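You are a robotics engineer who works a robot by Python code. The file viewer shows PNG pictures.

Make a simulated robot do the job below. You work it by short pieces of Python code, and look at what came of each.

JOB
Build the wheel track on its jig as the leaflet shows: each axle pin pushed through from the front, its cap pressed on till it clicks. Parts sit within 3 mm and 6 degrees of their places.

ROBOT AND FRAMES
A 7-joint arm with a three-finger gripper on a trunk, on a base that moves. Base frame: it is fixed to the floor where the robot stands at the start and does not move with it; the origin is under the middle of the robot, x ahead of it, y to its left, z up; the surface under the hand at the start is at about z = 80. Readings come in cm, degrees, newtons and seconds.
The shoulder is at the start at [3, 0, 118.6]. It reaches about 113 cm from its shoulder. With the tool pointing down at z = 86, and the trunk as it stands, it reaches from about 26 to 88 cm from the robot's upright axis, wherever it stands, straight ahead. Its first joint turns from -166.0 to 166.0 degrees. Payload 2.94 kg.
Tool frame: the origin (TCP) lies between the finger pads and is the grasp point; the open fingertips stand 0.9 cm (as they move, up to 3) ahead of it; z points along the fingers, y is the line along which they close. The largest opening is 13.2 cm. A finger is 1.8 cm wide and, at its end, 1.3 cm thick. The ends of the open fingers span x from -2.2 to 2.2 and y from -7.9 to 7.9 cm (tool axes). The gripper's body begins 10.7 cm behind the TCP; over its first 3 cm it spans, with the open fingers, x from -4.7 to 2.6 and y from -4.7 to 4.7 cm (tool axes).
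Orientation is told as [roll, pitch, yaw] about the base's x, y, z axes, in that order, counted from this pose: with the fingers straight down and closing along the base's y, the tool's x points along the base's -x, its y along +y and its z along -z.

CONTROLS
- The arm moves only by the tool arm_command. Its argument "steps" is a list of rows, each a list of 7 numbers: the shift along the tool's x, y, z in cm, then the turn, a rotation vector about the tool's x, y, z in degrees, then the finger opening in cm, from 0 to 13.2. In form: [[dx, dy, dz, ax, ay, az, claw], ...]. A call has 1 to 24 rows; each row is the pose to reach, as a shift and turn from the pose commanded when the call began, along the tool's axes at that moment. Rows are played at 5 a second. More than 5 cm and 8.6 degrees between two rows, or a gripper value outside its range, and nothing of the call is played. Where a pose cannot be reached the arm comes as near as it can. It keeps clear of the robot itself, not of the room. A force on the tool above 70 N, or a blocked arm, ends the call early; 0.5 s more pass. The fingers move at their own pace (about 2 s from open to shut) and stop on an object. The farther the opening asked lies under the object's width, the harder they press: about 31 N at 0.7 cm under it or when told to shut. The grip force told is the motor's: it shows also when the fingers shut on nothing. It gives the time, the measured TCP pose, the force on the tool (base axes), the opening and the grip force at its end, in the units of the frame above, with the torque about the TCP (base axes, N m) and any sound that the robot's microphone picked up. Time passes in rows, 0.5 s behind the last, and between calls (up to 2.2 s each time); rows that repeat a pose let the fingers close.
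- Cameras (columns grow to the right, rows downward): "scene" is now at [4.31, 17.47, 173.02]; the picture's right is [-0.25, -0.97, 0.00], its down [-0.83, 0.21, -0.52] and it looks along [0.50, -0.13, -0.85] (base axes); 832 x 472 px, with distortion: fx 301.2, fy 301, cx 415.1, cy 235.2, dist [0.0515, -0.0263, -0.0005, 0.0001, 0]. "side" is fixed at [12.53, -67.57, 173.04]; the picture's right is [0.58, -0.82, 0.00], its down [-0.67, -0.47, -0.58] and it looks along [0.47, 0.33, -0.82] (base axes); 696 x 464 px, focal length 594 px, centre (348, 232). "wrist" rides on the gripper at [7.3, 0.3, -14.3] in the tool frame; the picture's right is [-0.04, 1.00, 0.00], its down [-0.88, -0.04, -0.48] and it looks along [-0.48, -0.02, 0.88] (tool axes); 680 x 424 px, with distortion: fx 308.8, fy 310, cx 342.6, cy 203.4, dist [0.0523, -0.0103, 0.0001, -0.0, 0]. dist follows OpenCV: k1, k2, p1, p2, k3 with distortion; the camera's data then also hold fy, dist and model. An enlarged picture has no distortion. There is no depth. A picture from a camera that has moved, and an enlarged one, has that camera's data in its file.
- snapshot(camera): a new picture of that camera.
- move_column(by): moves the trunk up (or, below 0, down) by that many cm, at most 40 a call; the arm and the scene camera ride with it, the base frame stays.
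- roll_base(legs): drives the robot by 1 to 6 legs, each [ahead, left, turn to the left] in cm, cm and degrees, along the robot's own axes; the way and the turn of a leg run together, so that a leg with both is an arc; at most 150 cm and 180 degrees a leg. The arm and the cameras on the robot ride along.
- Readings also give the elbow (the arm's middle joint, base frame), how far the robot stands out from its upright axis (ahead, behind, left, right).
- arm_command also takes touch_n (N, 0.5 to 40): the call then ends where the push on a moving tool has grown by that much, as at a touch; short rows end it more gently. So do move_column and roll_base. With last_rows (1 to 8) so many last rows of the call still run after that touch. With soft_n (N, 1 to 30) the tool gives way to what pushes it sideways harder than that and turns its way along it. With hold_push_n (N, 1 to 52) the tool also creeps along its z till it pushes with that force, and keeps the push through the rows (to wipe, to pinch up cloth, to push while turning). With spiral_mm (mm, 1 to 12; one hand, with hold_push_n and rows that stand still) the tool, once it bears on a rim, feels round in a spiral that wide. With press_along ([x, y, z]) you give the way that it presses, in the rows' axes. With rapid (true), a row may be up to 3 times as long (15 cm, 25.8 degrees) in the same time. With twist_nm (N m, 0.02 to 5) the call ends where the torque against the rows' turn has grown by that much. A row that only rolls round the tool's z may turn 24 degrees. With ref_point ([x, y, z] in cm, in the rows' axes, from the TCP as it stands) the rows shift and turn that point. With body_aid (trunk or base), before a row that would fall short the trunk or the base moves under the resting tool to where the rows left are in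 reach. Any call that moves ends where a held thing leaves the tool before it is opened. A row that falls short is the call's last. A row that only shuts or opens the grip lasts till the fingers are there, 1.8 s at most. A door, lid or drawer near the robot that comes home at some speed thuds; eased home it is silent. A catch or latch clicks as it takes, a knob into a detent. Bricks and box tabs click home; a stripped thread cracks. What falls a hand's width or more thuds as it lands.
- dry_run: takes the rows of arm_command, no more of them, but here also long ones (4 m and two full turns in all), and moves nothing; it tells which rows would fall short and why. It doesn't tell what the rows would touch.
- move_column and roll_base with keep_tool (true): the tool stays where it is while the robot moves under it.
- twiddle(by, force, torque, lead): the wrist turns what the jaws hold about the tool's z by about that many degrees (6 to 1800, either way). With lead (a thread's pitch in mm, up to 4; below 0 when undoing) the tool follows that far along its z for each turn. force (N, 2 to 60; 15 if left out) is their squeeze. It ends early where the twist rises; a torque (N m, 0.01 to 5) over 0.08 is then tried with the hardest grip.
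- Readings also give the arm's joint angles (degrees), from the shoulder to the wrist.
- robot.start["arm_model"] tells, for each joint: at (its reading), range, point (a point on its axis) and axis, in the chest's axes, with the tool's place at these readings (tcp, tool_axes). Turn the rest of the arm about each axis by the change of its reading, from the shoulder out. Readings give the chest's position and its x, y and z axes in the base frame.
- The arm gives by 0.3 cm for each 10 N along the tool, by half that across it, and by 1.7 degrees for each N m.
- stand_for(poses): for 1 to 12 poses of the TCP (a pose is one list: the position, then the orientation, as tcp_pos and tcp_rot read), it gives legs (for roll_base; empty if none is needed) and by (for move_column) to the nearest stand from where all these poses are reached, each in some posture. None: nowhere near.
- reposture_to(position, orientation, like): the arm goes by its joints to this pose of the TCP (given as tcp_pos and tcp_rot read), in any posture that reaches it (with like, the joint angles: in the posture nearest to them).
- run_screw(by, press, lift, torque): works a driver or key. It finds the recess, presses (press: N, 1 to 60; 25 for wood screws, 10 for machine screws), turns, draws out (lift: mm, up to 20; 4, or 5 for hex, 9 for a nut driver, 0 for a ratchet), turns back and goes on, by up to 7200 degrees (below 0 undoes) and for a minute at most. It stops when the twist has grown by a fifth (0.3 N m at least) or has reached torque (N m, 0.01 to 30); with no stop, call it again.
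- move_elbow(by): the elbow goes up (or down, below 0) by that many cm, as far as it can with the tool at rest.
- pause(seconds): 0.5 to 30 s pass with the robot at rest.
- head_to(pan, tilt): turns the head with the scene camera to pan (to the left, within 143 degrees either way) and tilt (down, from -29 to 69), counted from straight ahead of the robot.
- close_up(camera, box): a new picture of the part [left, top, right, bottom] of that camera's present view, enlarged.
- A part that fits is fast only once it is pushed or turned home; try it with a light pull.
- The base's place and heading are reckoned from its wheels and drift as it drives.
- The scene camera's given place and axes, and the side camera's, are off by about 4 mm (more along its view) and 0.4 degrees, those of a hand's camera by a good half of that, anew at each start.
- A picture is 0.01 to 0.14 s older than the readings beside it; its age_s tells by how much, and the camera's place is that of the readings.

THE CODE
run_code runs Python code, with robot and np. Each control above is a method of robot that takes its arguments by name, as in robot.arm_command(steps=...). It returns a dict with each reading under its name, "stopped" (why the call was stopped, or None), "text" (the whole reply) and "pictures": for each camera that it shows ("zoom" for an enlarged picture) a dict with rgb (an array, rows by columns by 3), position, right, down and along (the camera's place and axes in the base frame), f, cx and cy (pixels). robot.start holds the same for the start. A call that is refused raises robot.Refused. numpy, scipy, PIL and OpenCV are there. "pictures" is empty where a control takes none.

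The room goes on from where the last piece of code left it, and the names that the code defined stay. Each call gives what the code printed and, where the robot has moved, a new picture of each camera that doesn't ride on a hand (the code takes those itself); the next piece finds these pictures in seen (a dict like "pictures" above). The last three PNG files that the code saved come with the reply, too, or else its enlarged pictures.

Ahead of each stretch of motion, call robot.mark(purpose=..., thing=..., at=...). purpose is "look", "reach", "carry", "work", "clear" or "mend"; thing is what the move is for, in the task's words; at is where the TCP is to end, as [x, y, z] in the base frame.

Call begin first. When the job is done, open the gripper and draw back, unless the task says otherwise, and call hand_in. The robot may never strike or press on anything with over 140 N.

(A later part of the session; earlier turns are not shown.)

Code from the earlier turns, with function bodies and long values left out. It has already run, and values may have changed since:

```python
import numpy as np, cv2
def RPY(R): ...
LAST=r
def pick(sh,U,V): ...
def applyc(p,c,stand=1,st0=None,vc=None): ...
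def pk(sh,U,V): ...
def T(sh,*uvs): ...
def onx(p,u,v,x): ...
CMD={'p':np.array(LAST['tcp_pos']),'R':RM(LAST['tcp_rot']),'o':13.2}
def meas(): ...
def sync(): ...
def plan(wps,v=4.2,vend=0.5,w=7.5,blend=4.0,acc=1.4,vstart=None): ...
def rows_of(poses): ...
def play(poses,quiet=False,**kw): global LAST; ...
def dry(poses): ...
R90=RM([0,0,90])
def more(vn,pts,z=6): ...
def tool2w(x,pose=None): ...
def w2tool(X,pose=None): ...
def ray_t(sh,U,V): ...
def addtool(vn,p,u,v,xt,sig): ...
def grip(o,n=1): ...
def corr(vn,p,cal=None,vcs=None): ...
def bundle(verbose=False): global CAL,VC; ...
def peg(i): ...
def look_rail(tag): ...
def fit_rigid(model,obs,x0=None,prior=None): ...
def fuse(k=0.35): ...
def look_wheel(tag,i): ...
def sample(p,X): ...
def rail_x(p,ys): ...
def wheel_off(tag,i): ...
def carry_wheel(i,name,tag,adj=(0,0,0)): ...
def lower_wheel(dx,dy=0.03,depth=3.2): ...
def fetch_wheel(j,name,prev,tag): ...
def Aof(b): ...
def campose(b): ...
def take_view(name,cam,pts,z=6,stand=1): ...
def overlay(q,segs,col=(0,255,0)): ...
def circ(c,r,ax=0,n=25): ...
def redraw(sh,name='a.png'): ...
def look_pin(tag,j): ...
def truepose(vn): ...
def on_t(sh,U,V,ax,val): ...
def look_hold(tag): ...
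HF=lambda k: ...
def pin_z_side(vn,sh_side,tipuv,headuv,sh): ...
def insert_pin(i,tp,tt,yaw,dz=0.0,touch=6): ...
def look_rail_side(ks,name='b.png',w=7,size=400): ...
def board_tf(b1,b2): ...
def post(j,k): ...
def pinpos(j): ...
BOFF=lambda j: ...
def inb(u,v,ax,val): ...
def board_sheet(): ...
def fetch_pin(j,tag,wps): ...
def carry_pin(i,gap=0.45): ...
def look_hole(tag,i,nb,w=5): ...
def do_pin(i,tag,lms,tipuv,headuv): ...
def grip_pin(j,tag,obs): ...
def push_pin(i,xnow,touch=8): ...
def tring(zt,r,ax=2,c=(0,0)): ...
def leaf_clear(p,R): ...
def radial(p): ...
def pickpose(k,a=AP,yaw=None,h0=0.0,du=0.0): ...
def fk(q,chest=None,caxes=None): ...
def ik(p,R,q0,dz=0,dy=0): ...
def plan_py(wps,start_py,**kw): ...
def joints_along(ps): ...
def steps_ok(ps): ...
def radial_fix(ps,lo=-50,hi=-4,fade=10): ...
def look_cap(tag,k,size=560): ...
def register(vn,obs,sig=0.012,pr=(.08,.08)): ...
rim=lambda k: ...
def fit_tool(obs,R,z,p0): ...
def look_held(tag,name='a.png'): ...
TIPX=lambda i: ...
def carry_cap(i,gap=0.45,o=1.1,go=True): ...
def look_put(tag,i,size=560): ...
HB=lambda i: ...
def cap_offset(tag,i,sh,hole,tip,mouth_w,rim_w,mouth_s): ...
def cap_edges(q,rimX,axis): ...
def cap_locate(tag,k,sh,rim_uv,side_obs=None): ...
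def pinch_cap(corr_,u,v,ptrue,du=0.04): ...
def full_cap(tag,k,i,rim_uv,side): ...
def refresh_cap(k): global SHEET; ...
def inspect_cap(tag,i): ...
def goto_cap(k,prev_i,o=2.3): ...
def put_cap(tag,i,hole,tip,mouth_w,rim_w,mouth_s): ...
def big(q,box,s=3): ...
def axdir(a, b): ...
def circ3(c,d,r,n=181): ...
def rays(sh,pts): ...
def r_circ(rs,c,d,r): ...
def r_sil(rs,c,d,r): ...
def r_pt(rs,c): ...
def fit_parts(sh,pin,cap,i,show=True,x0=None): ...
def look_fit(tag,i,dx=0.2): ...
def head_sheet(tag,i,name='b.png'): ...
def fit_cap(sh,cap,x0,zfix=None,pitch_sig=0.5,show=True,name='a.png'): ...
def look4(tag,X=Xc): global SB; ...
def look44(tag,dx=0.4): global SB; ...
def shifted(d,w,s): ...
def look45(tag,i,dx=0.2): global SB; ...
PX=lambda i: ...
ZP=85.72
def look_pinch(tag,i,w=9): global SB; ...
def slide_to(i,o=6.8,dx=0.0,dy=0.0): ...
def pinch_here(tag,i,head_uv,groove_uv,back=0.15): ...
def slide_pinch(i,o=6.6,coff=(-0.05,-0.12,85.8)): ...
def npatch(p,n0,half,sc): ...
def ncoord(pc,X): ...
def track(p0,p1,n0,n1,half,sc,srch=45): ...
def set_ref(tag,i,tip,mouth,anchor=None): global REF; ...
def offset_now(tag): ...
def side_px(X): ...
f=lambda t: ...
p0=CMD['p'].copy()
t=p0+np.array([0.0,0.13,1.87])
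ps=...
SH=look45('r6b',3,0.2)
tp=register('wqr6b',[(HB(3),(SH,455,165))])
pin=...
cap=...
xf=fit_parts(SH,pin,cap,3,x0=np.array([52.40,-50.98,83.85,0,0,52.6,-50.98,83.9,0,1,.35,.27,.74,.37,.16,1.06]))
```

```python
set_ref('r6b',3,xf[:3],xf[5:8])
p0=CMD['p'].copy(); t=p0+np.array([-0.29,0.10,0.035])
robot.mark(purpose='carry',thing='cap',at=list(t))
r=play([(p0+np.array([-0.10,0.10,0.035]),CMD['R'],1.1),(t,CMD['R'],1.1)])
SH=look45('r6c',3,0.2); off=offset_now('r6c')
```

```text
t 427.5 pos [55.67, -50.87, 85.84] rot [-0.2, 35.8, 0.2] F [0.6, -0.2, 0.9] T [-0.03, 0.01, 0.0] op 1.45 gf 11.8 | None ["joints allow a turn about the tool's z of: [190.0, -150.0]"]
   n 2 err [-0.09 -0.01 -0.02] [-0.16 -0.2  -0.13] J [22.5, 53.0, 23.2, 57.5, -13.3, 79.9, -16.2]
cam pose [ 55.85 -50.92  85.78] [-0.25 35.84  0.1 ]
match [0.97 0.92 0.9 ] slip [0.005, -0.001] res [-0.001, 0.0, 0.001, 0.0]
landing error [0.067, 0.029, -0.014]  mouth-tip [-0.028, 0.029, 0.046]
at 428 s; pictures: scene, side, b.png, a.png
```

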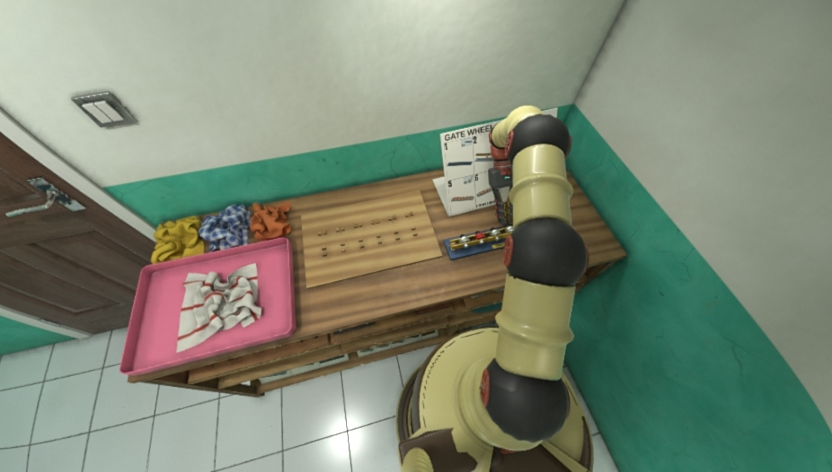

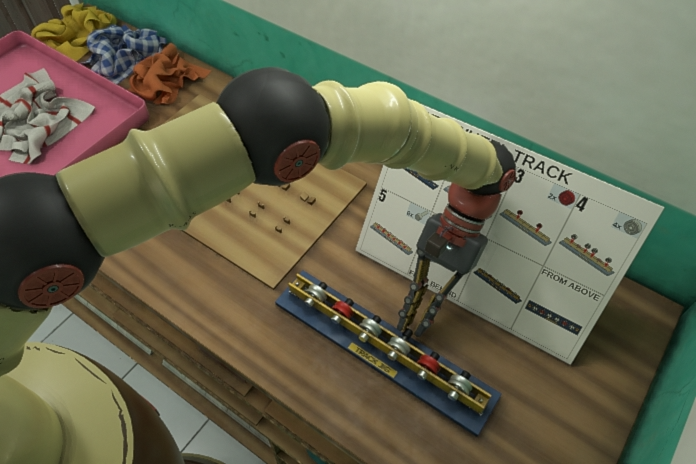

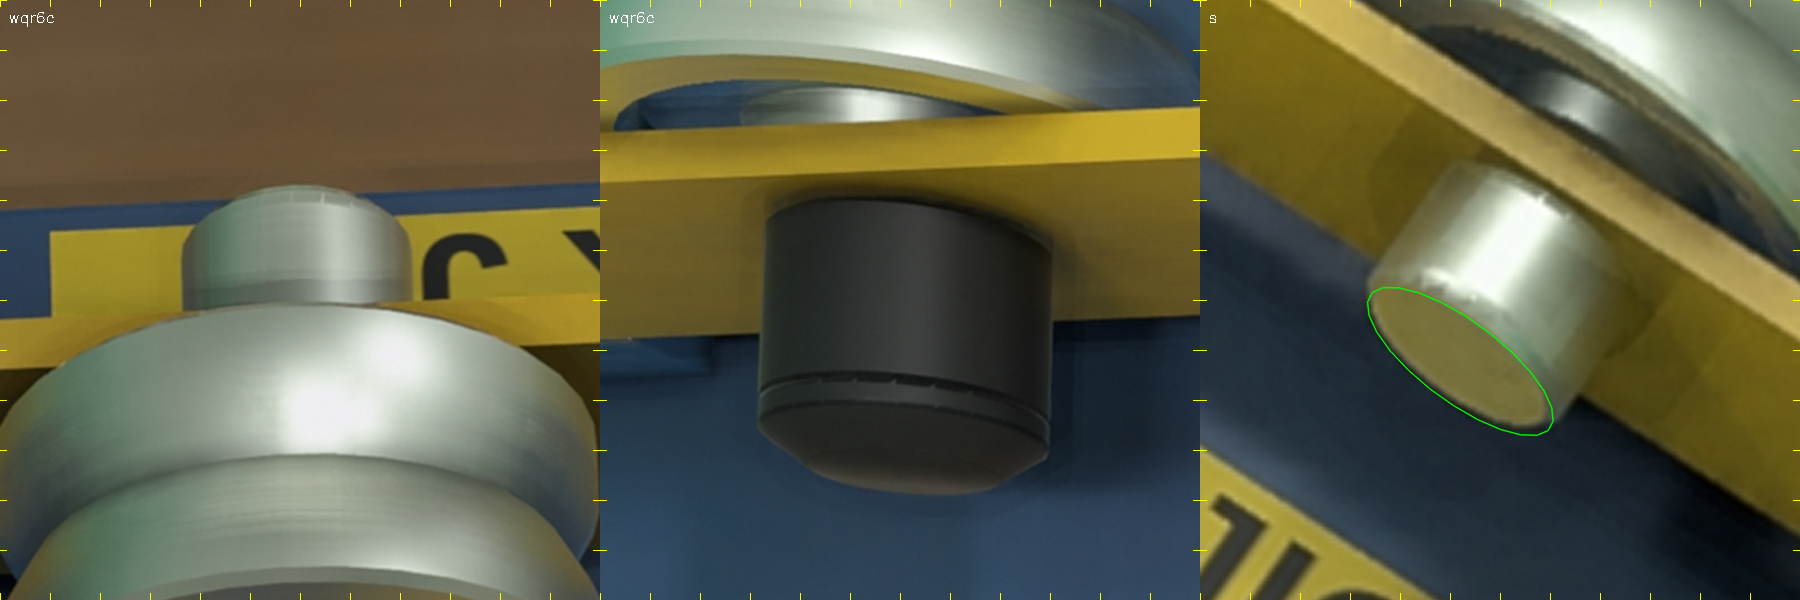

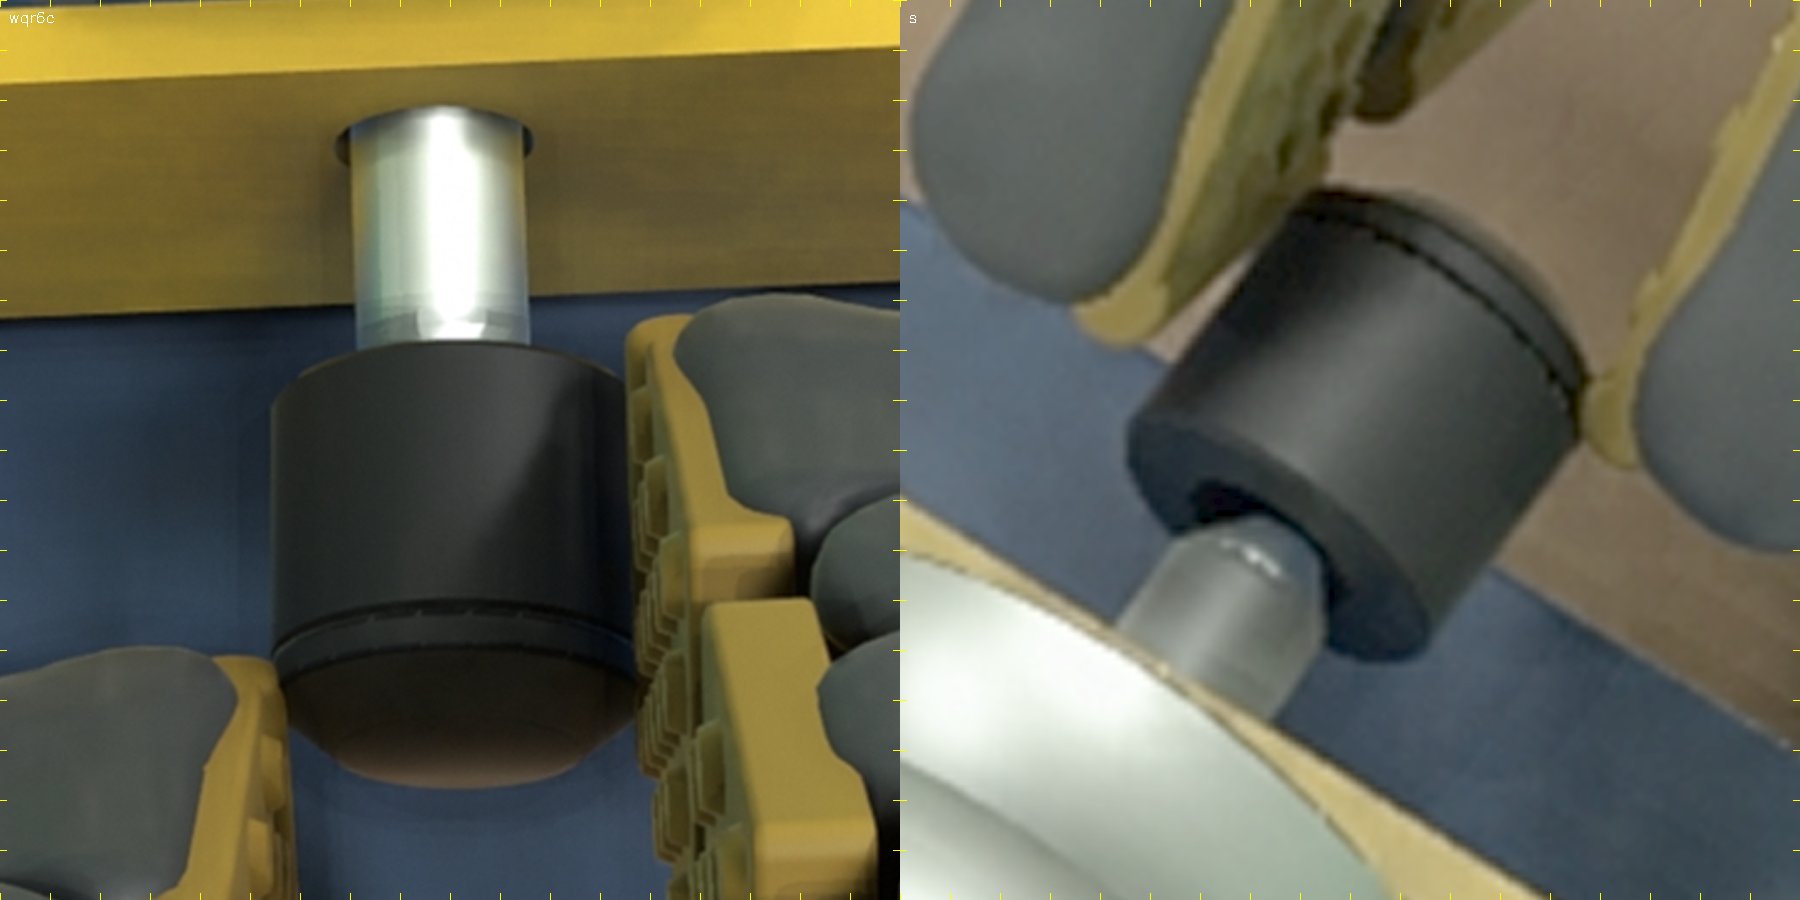

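```python
p0=CMD['p'].copy(); t=p0+np.array([-0.10,-0.018,0.012])
robot.mark(purpose='work',thing='cap',at=list(t))
r=play([(t,CMD['R'],1.1)])
SH=look45('r6d',3,0.2); off=offset_now('r6d')
```

```text
t 428.0 pos [55.62, -50.91, 85.83] rot [-0.2, 35.8, 0.2] F [0.7, 0.1, -1.0] T [0.01, 0.0, 0.0] op 1.45 gf 11.5 | None ["joints allow a turn about the tool's z of: [190.0, -150.0]"]
   n 1 err [-0.04 -0.03 -0.05] [-0.16 -0.2  -0.13] J [22.6, 53.0, 23.2, 57.6, -13.3, 79.8, -16.3]
cam pose [ 55.71 -50.84  85.82] [-0.35 35.86  0.05]
match [0.96 0.93 0.83] slip [0.001, 0.001] res [-0.003, 0.001, 0.003, 0.001]
landing error [0.093, 0.059, -0.033]  mouth-tip [-0.101, 0.041, 0.039]
at 428 s; pictures: scene, side, b.png, a.png
```

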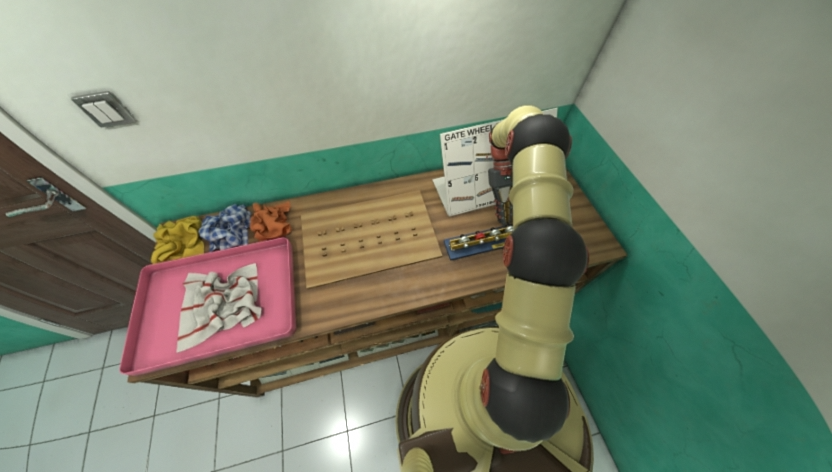

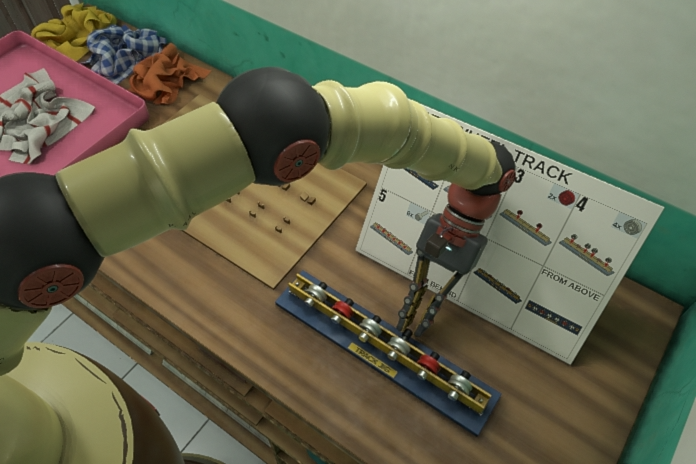

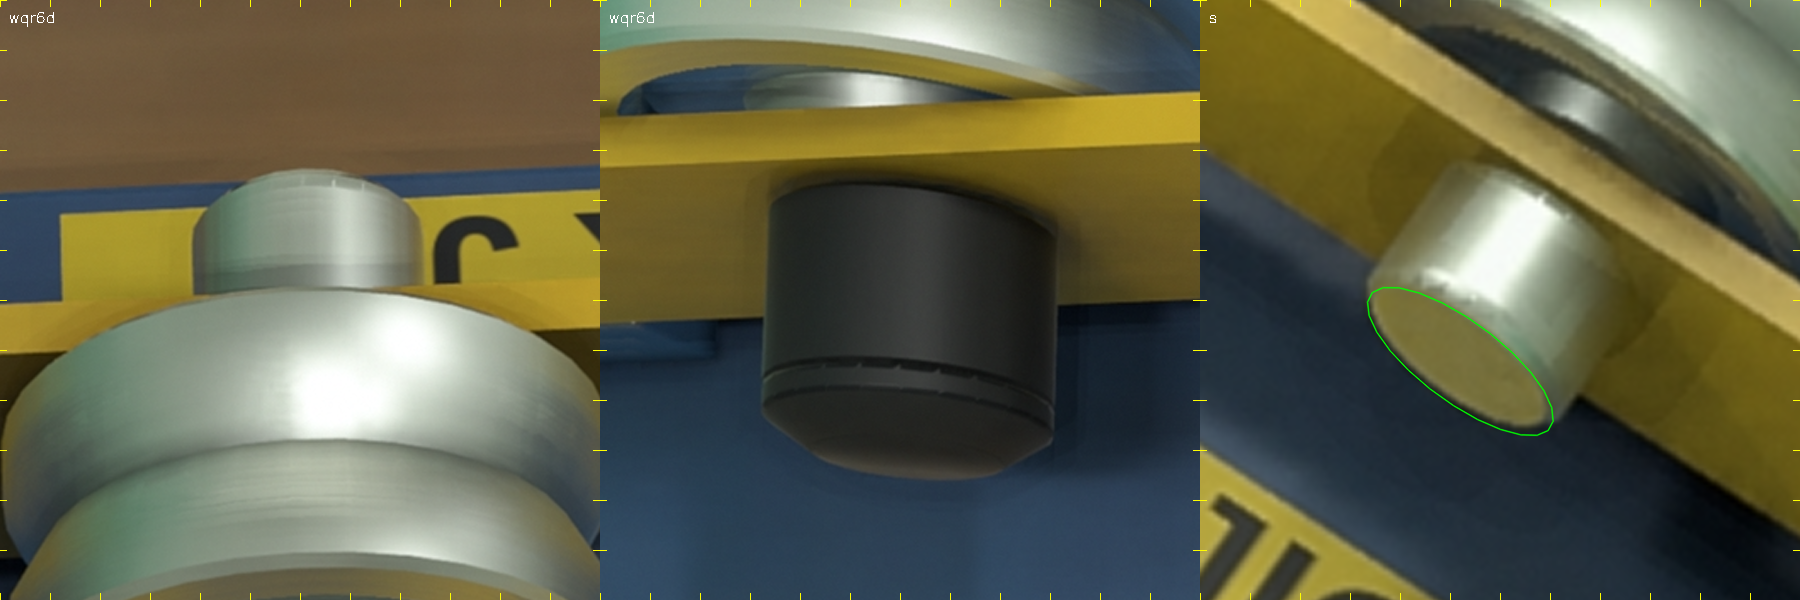

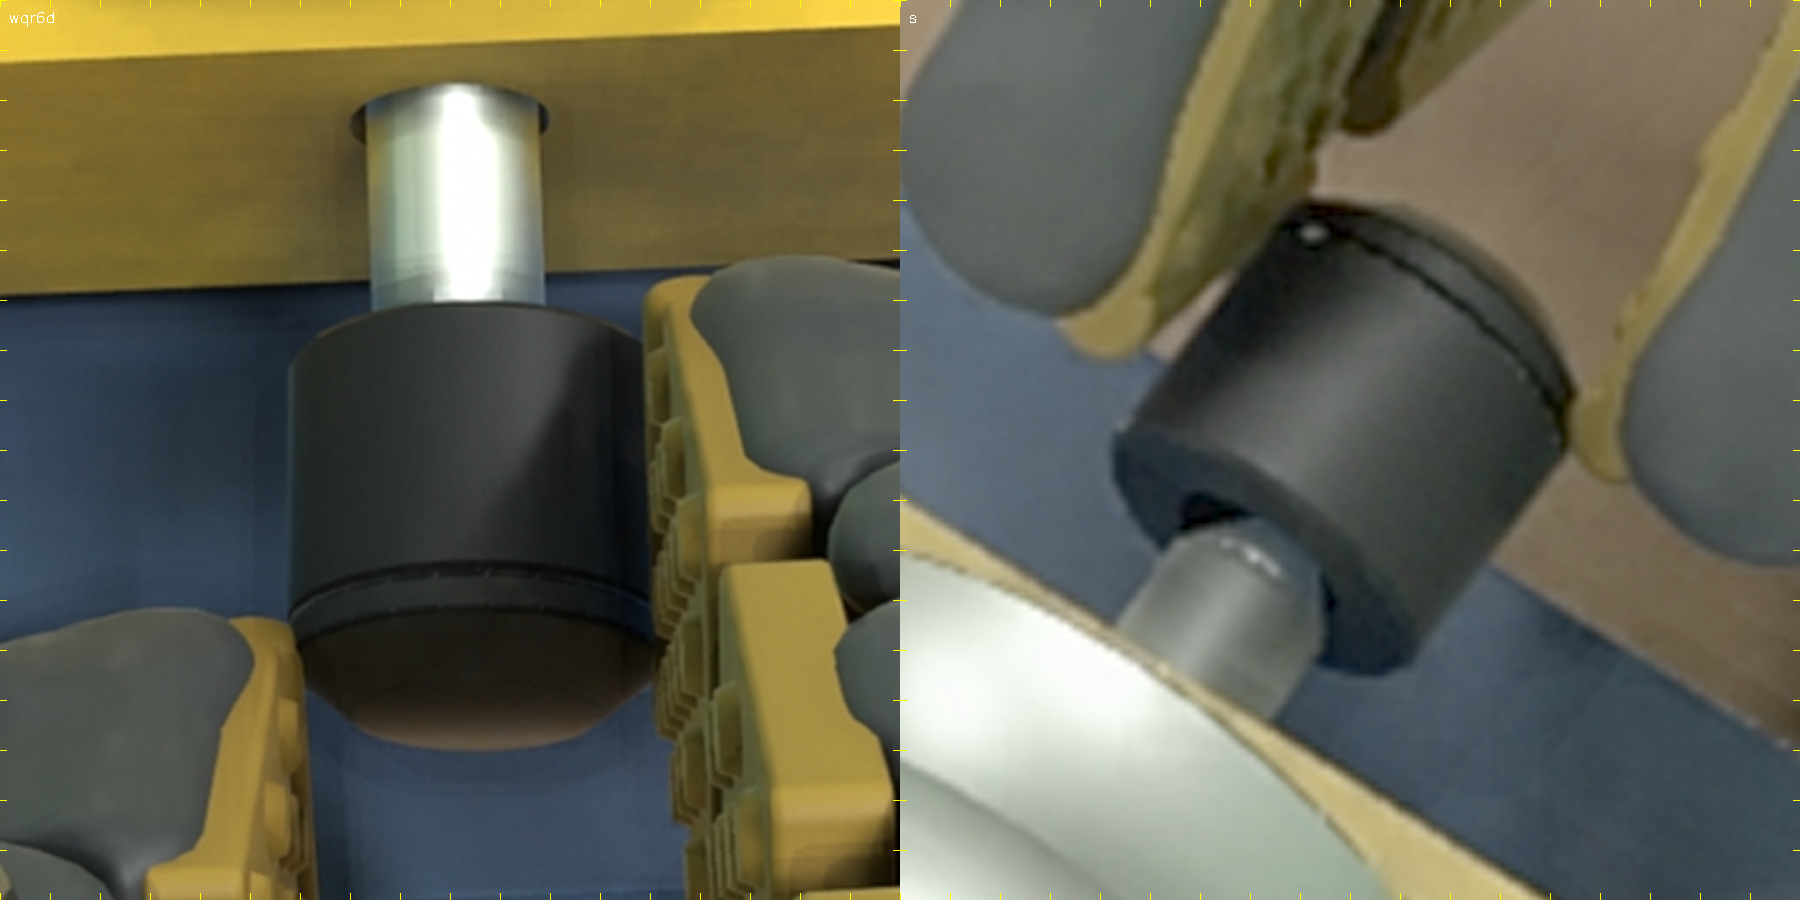

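```python
p0=CMD['p'].copy(); t=p0+np.array([-0.04,-0.03,0.015])
robot.mark(purpose='work',thing='cap',at=list(t))
r=play([(t,CMD['R'],1.1)])
SH=look45('r6e',3,0.2); off=offset_now('r6e')
```

```text
t 428.5 pos [55.63, -50.91, 85.77] rot [-0.2, 35.8, 0.2] F [0.5, -0.2, -0.6] T [0.0, 0.03, -0.02] op 1.45 gf 11.4 | None ["joints allow a turn about the tool's z of: [190.0, -150.0]"]
   n 1 err [ 0.01  0.   -0.12] [-0.16 -0.2  -0.13] J [22.7, 52.8, 23.3, 57.7, -13.4, 79.7, -16.3]
cam pose [ 55.77 -50.84  85.76] [-0.12 35.88  0.15]
match [0.96 0.93 0.91] slip [0.002, 0.001] res [-0.004, 0.001, 0.004, 0.001]
landing error [0.047, 0.05, -0.031]  mouth-tip [-0.187, 0.001, 0.056]
at 429 s; pictures: scene, side, b.png, a.png
```

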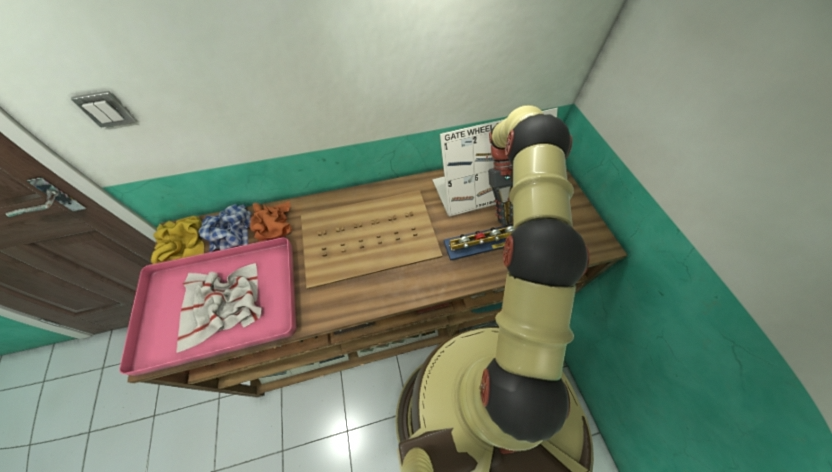

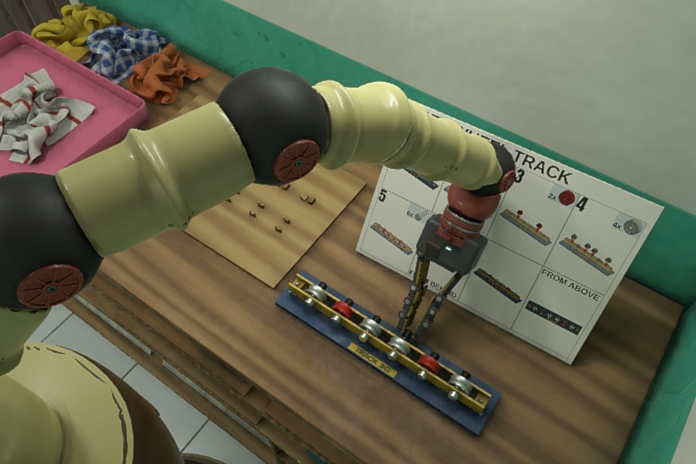

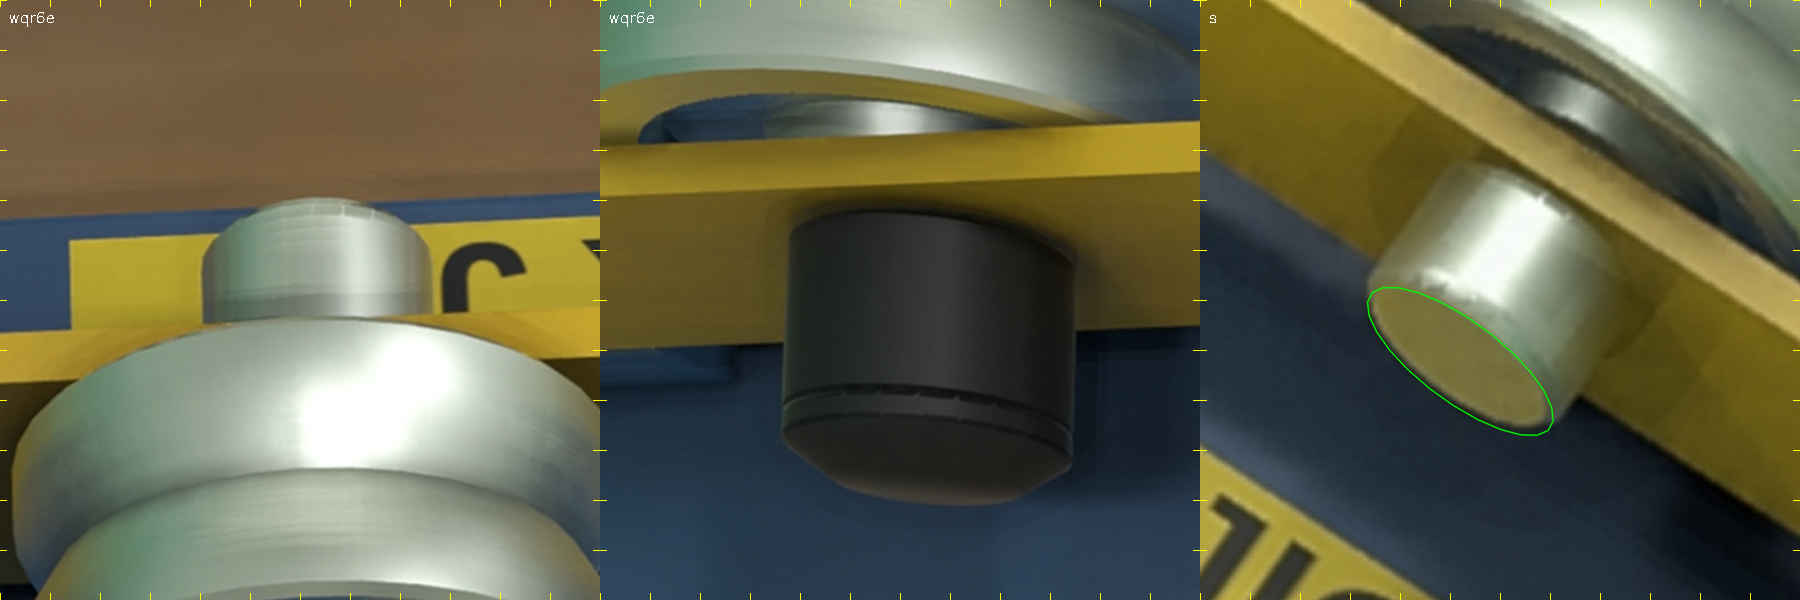

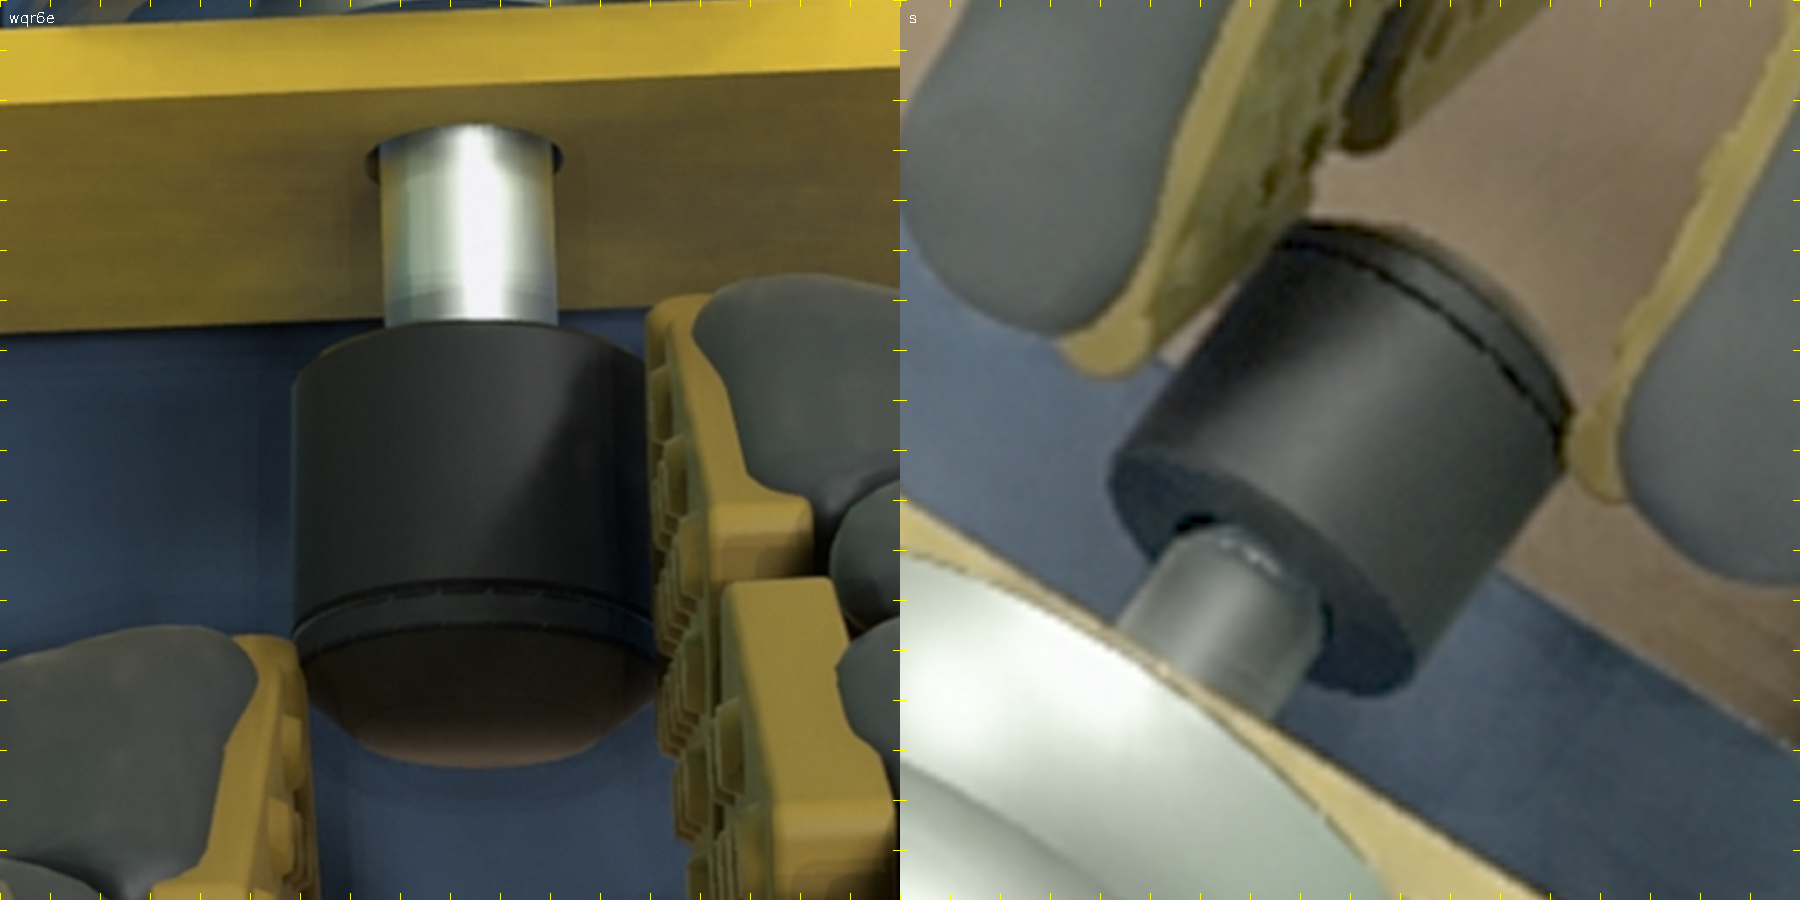

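```python
p0=CMD['p'].copy(); t=p0+np.array([-0.30,0.0,-0.03])
robot.mark(purpose='work',thing='cap',at=list(t))
r=play([(t,CMD['R'],1.1)])
SH=look45('r6f',3,0.0); off=offset_now('r6f')
```

```text
t 429.1 pos [55.3, -50.96, 85.79] rot [-0.2, 35.8, 0.2] F [-0.6, 0.5, -0.3] T [-0.03, -0.03, -0.01] op 1.45 gf 11.7 | None ["joints allow a turn about the tool's z of: [190.0, -150.0]"]
   n 1 err [-0.02 -0.05 -0.07] [-0.16 -0.2  -0.13] J [22.7, 52.4, 23.5, 58.2, -13.5, 79.4, -16.3]
cam pose [ 55.29 -50.9   85.76] [-0.25 35.86  0.09]
match [0.61 0.86 0.88] slip [0.001, 0.001] res [0.006, -0.002, -0.006, -0.002]
landing error [-0.012, 0.028, -0.021]  mouth-tip [-0.547, -0.02, 0.036]
at 429 s; pictures: scene, side, b.png, a.png
```

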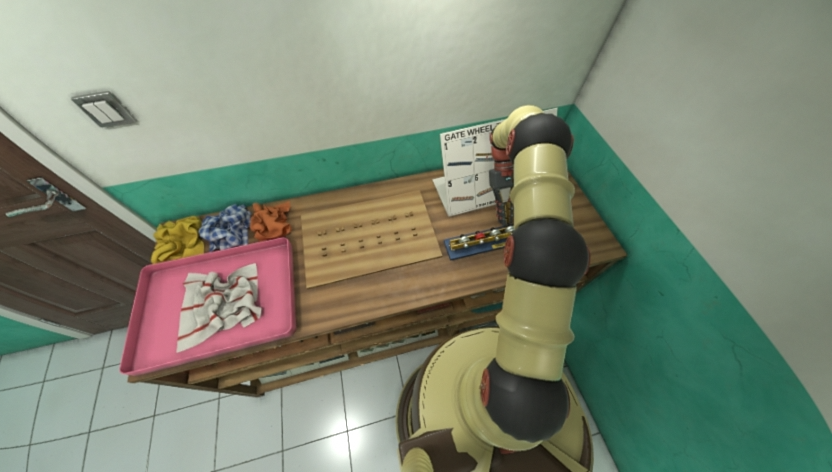

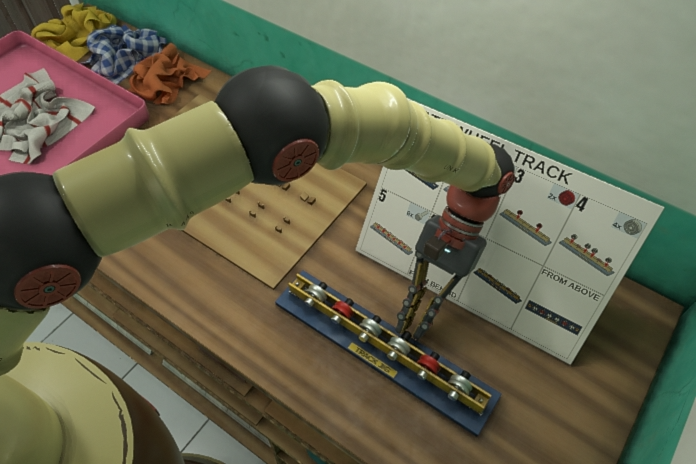

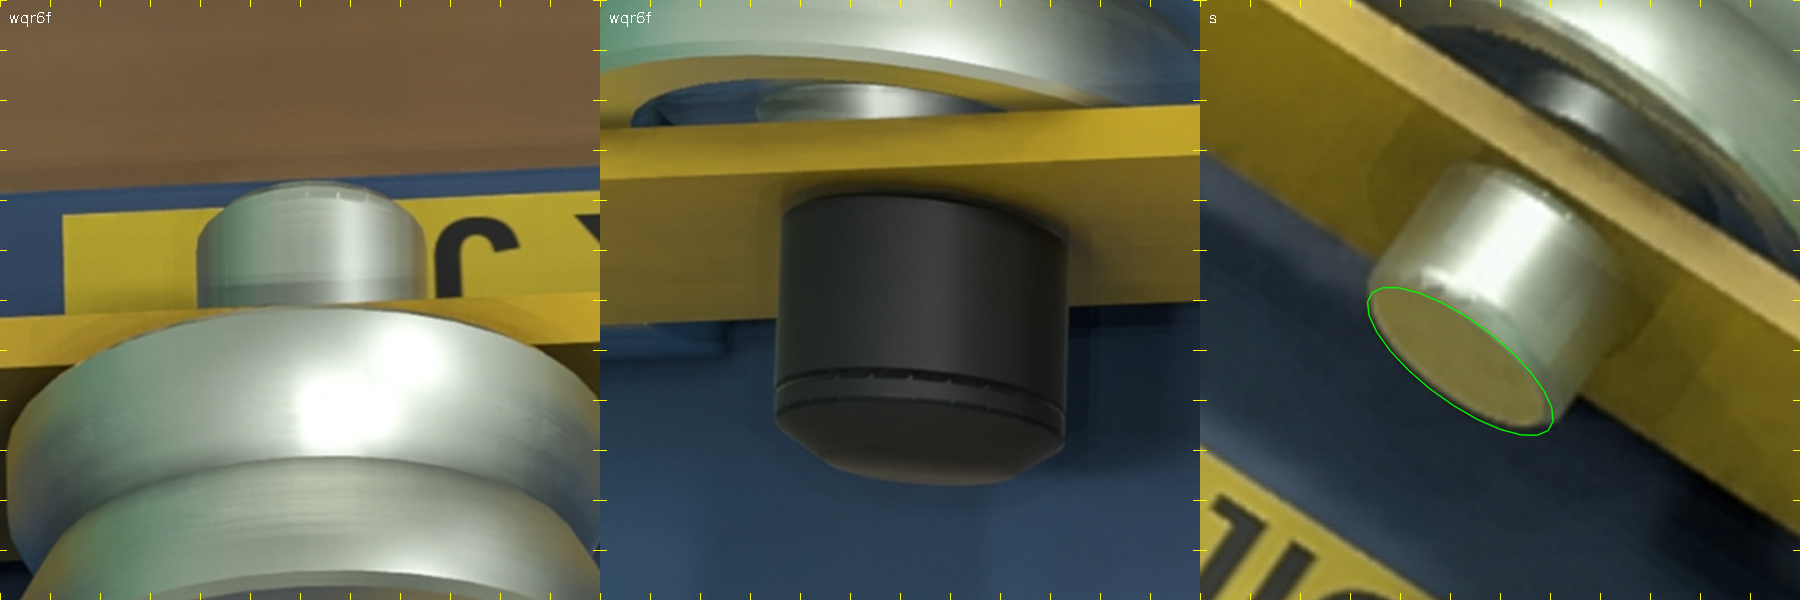

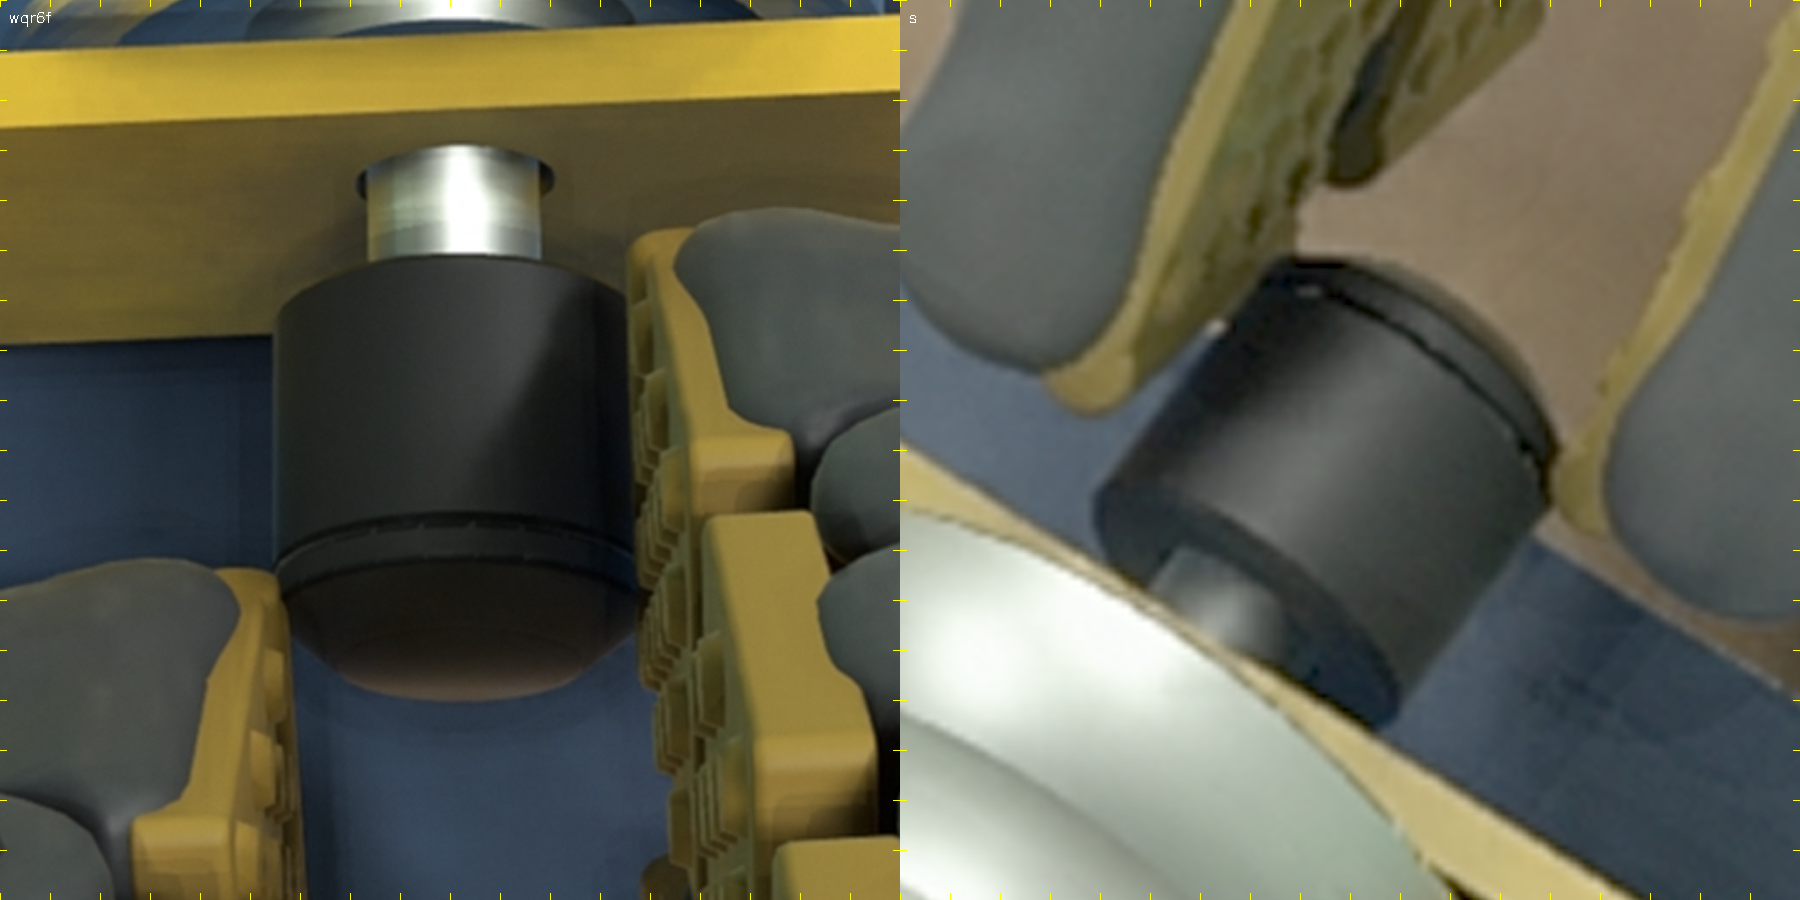

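```python
p0=CMD['p'].copy(); d=np.array([-0.35,0.005,0.0]); t=p0+d
robot.mark(purpose='work',thing='cap',at=list(t))
r=play([(p0+d*k,CMD['R'],1.1) for k in (0.35,0.7,1.0)],touch_n=4)
SH=look45('r6g',3,-0.2)
```

```text
t 429.9 pos [55.14, -50.92, 85.99] rot [-0.2, 35.8, 0.2] F [-0.3, 0.1, 0.2] T [-0.03, -0.02, -0.02] op 1.45 gf 11.5 | None ["joints allow a turn about the tool's z of: [190.0, -150.0]"]
   n 3 err [ 0.17 -0.01  0.13] [-0.16 -0.2  -0.13] J [22.8, 51.9, 23.8, 58.8, -13.5, 79.0, -16.2]
cam pose [ 55.32 -50.88  85.86] [-0.34 35.87 -0.01]
at 430 s; pictures: scene, side, b.png, a.png
```

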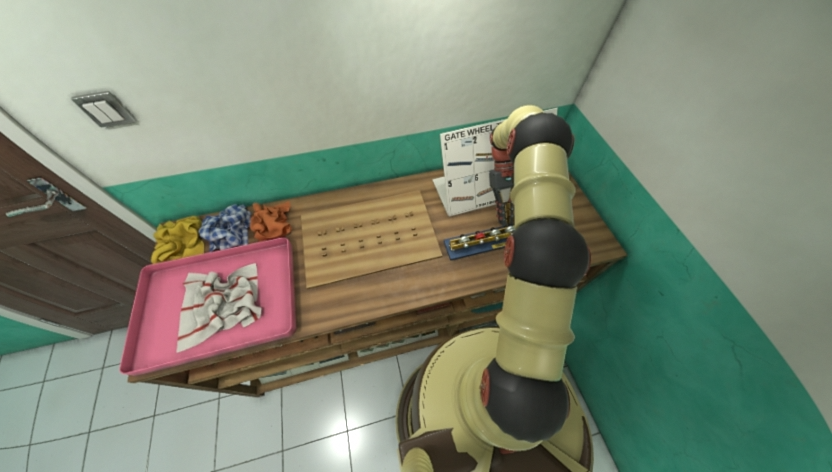

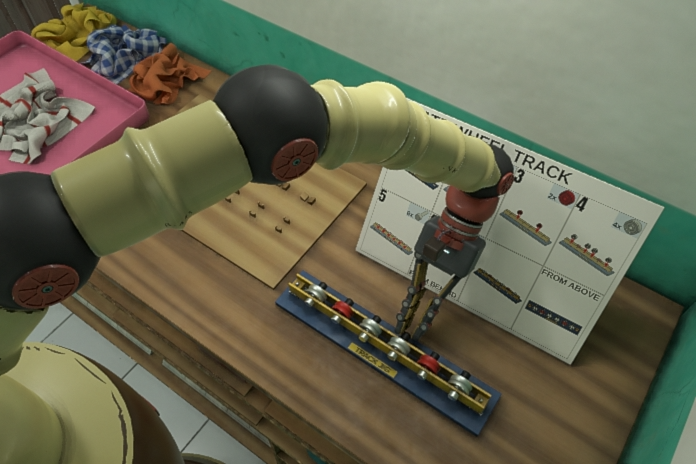

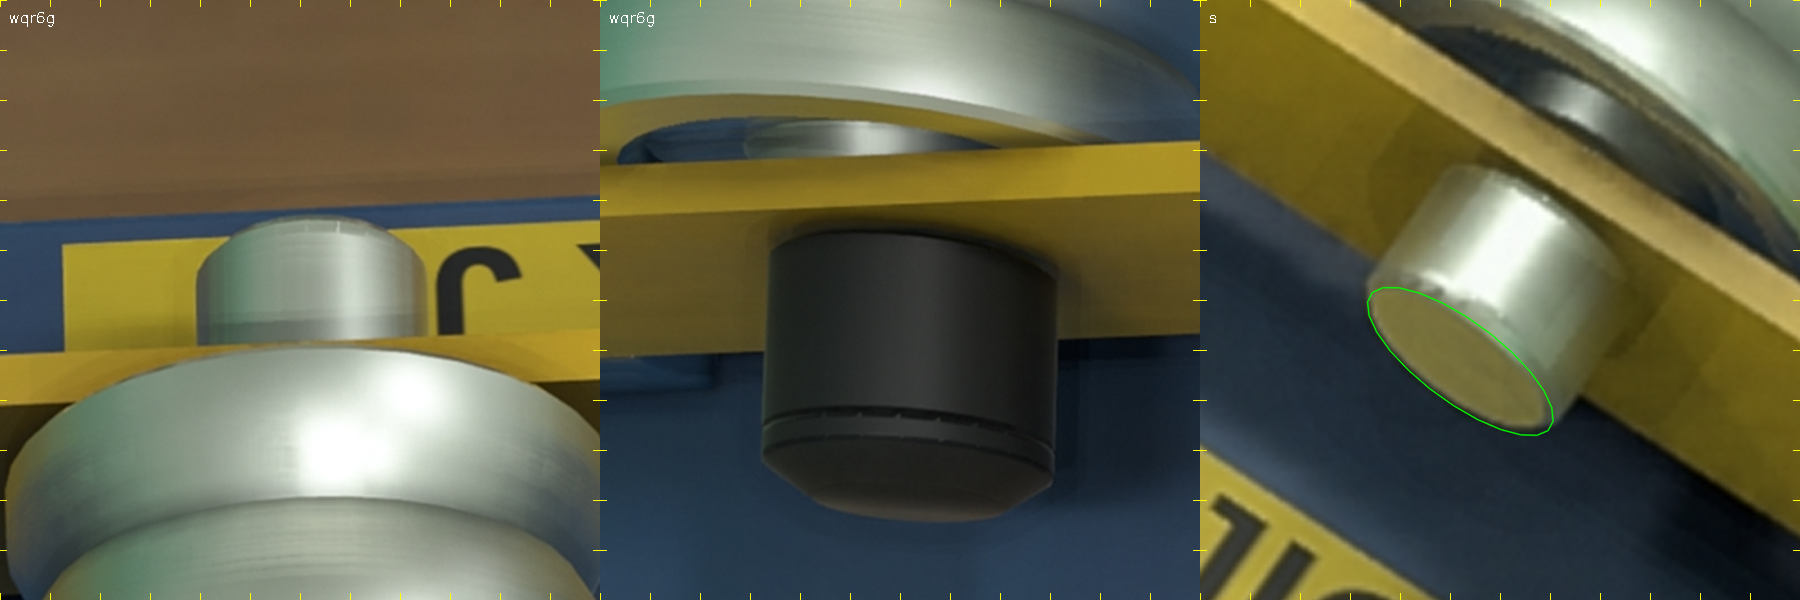

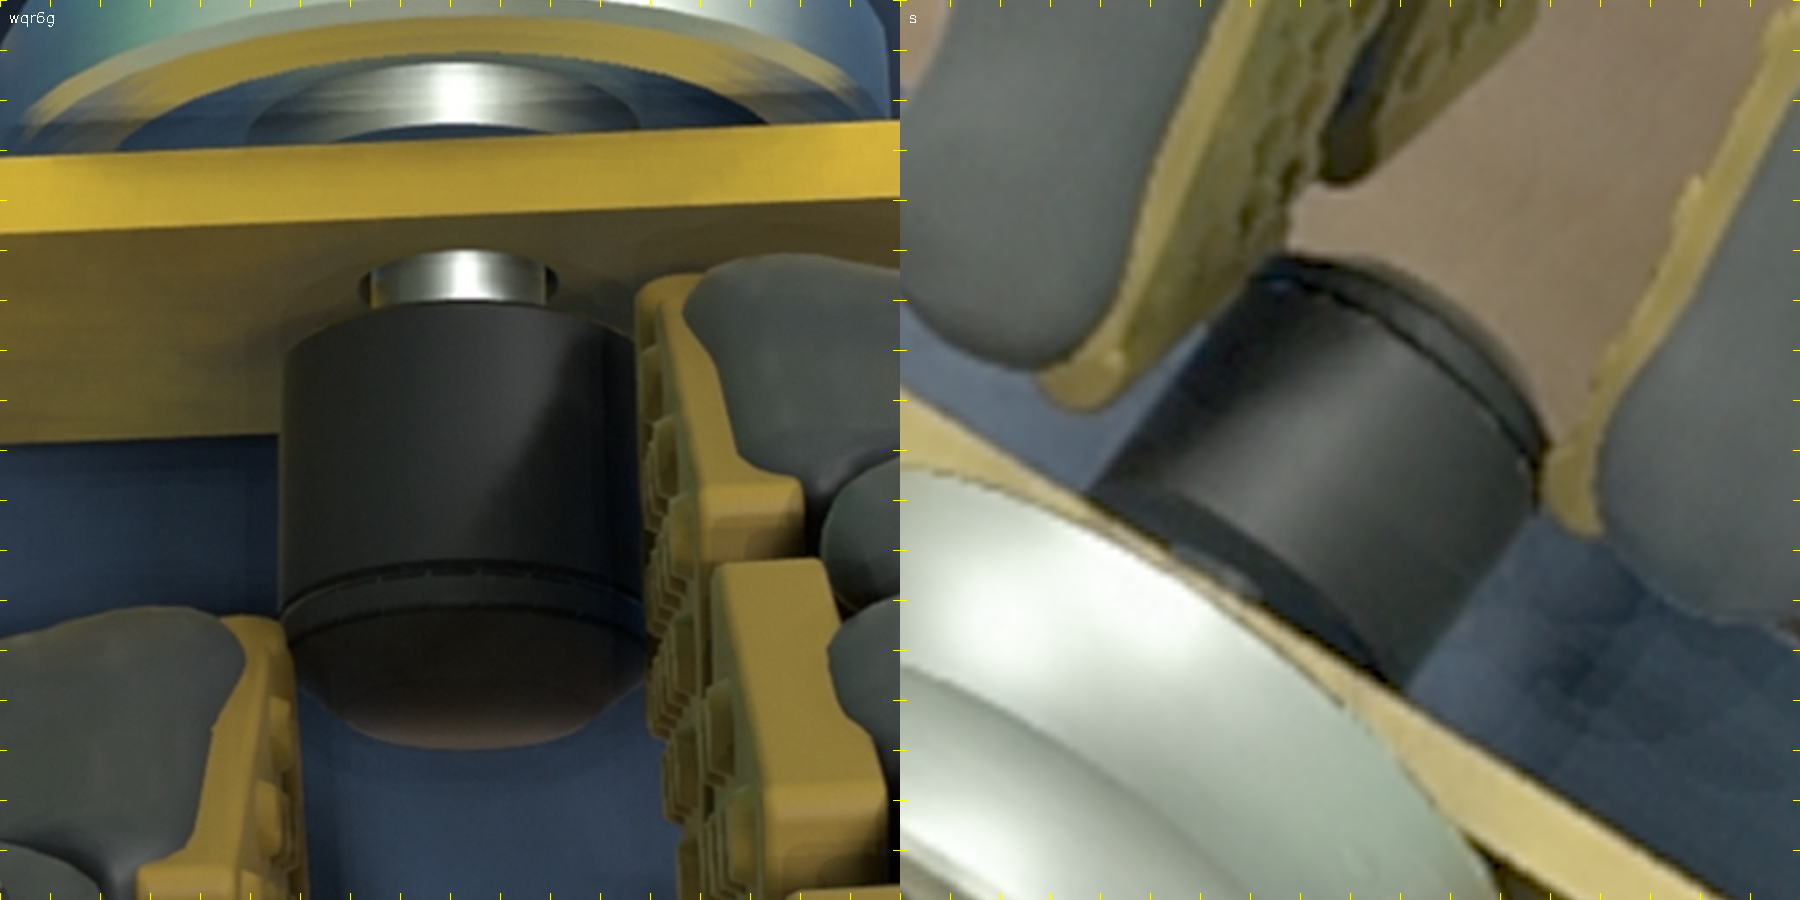

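```python
off=offset_now('r6g')
print(RPY(R90),R90, ZP, PX(3), leaf_clear(CMD['p'],CMD['R']))
print(LAST['joint angles'])
```

```text
match [0.44 0.84 0.89] slip [0.004, -0.003] res [-0.001, 0.0, 0.001, 0.0]
landing error [0.109, 0.043, 0.016]  mouth-tip [-0.775, -0.001, 0.073]
[ 0.  0. 90.] [[-0. -1.  0.]
 [-1.  0.  0.]
 [ 0.  0. -1.]] 85.72 50.304 3.79
[22.8, 51.9, 23.8, 58.8, -13.5, 79.0, -16.2]
at 430 s; pictures: none, as the robot has not moved
```

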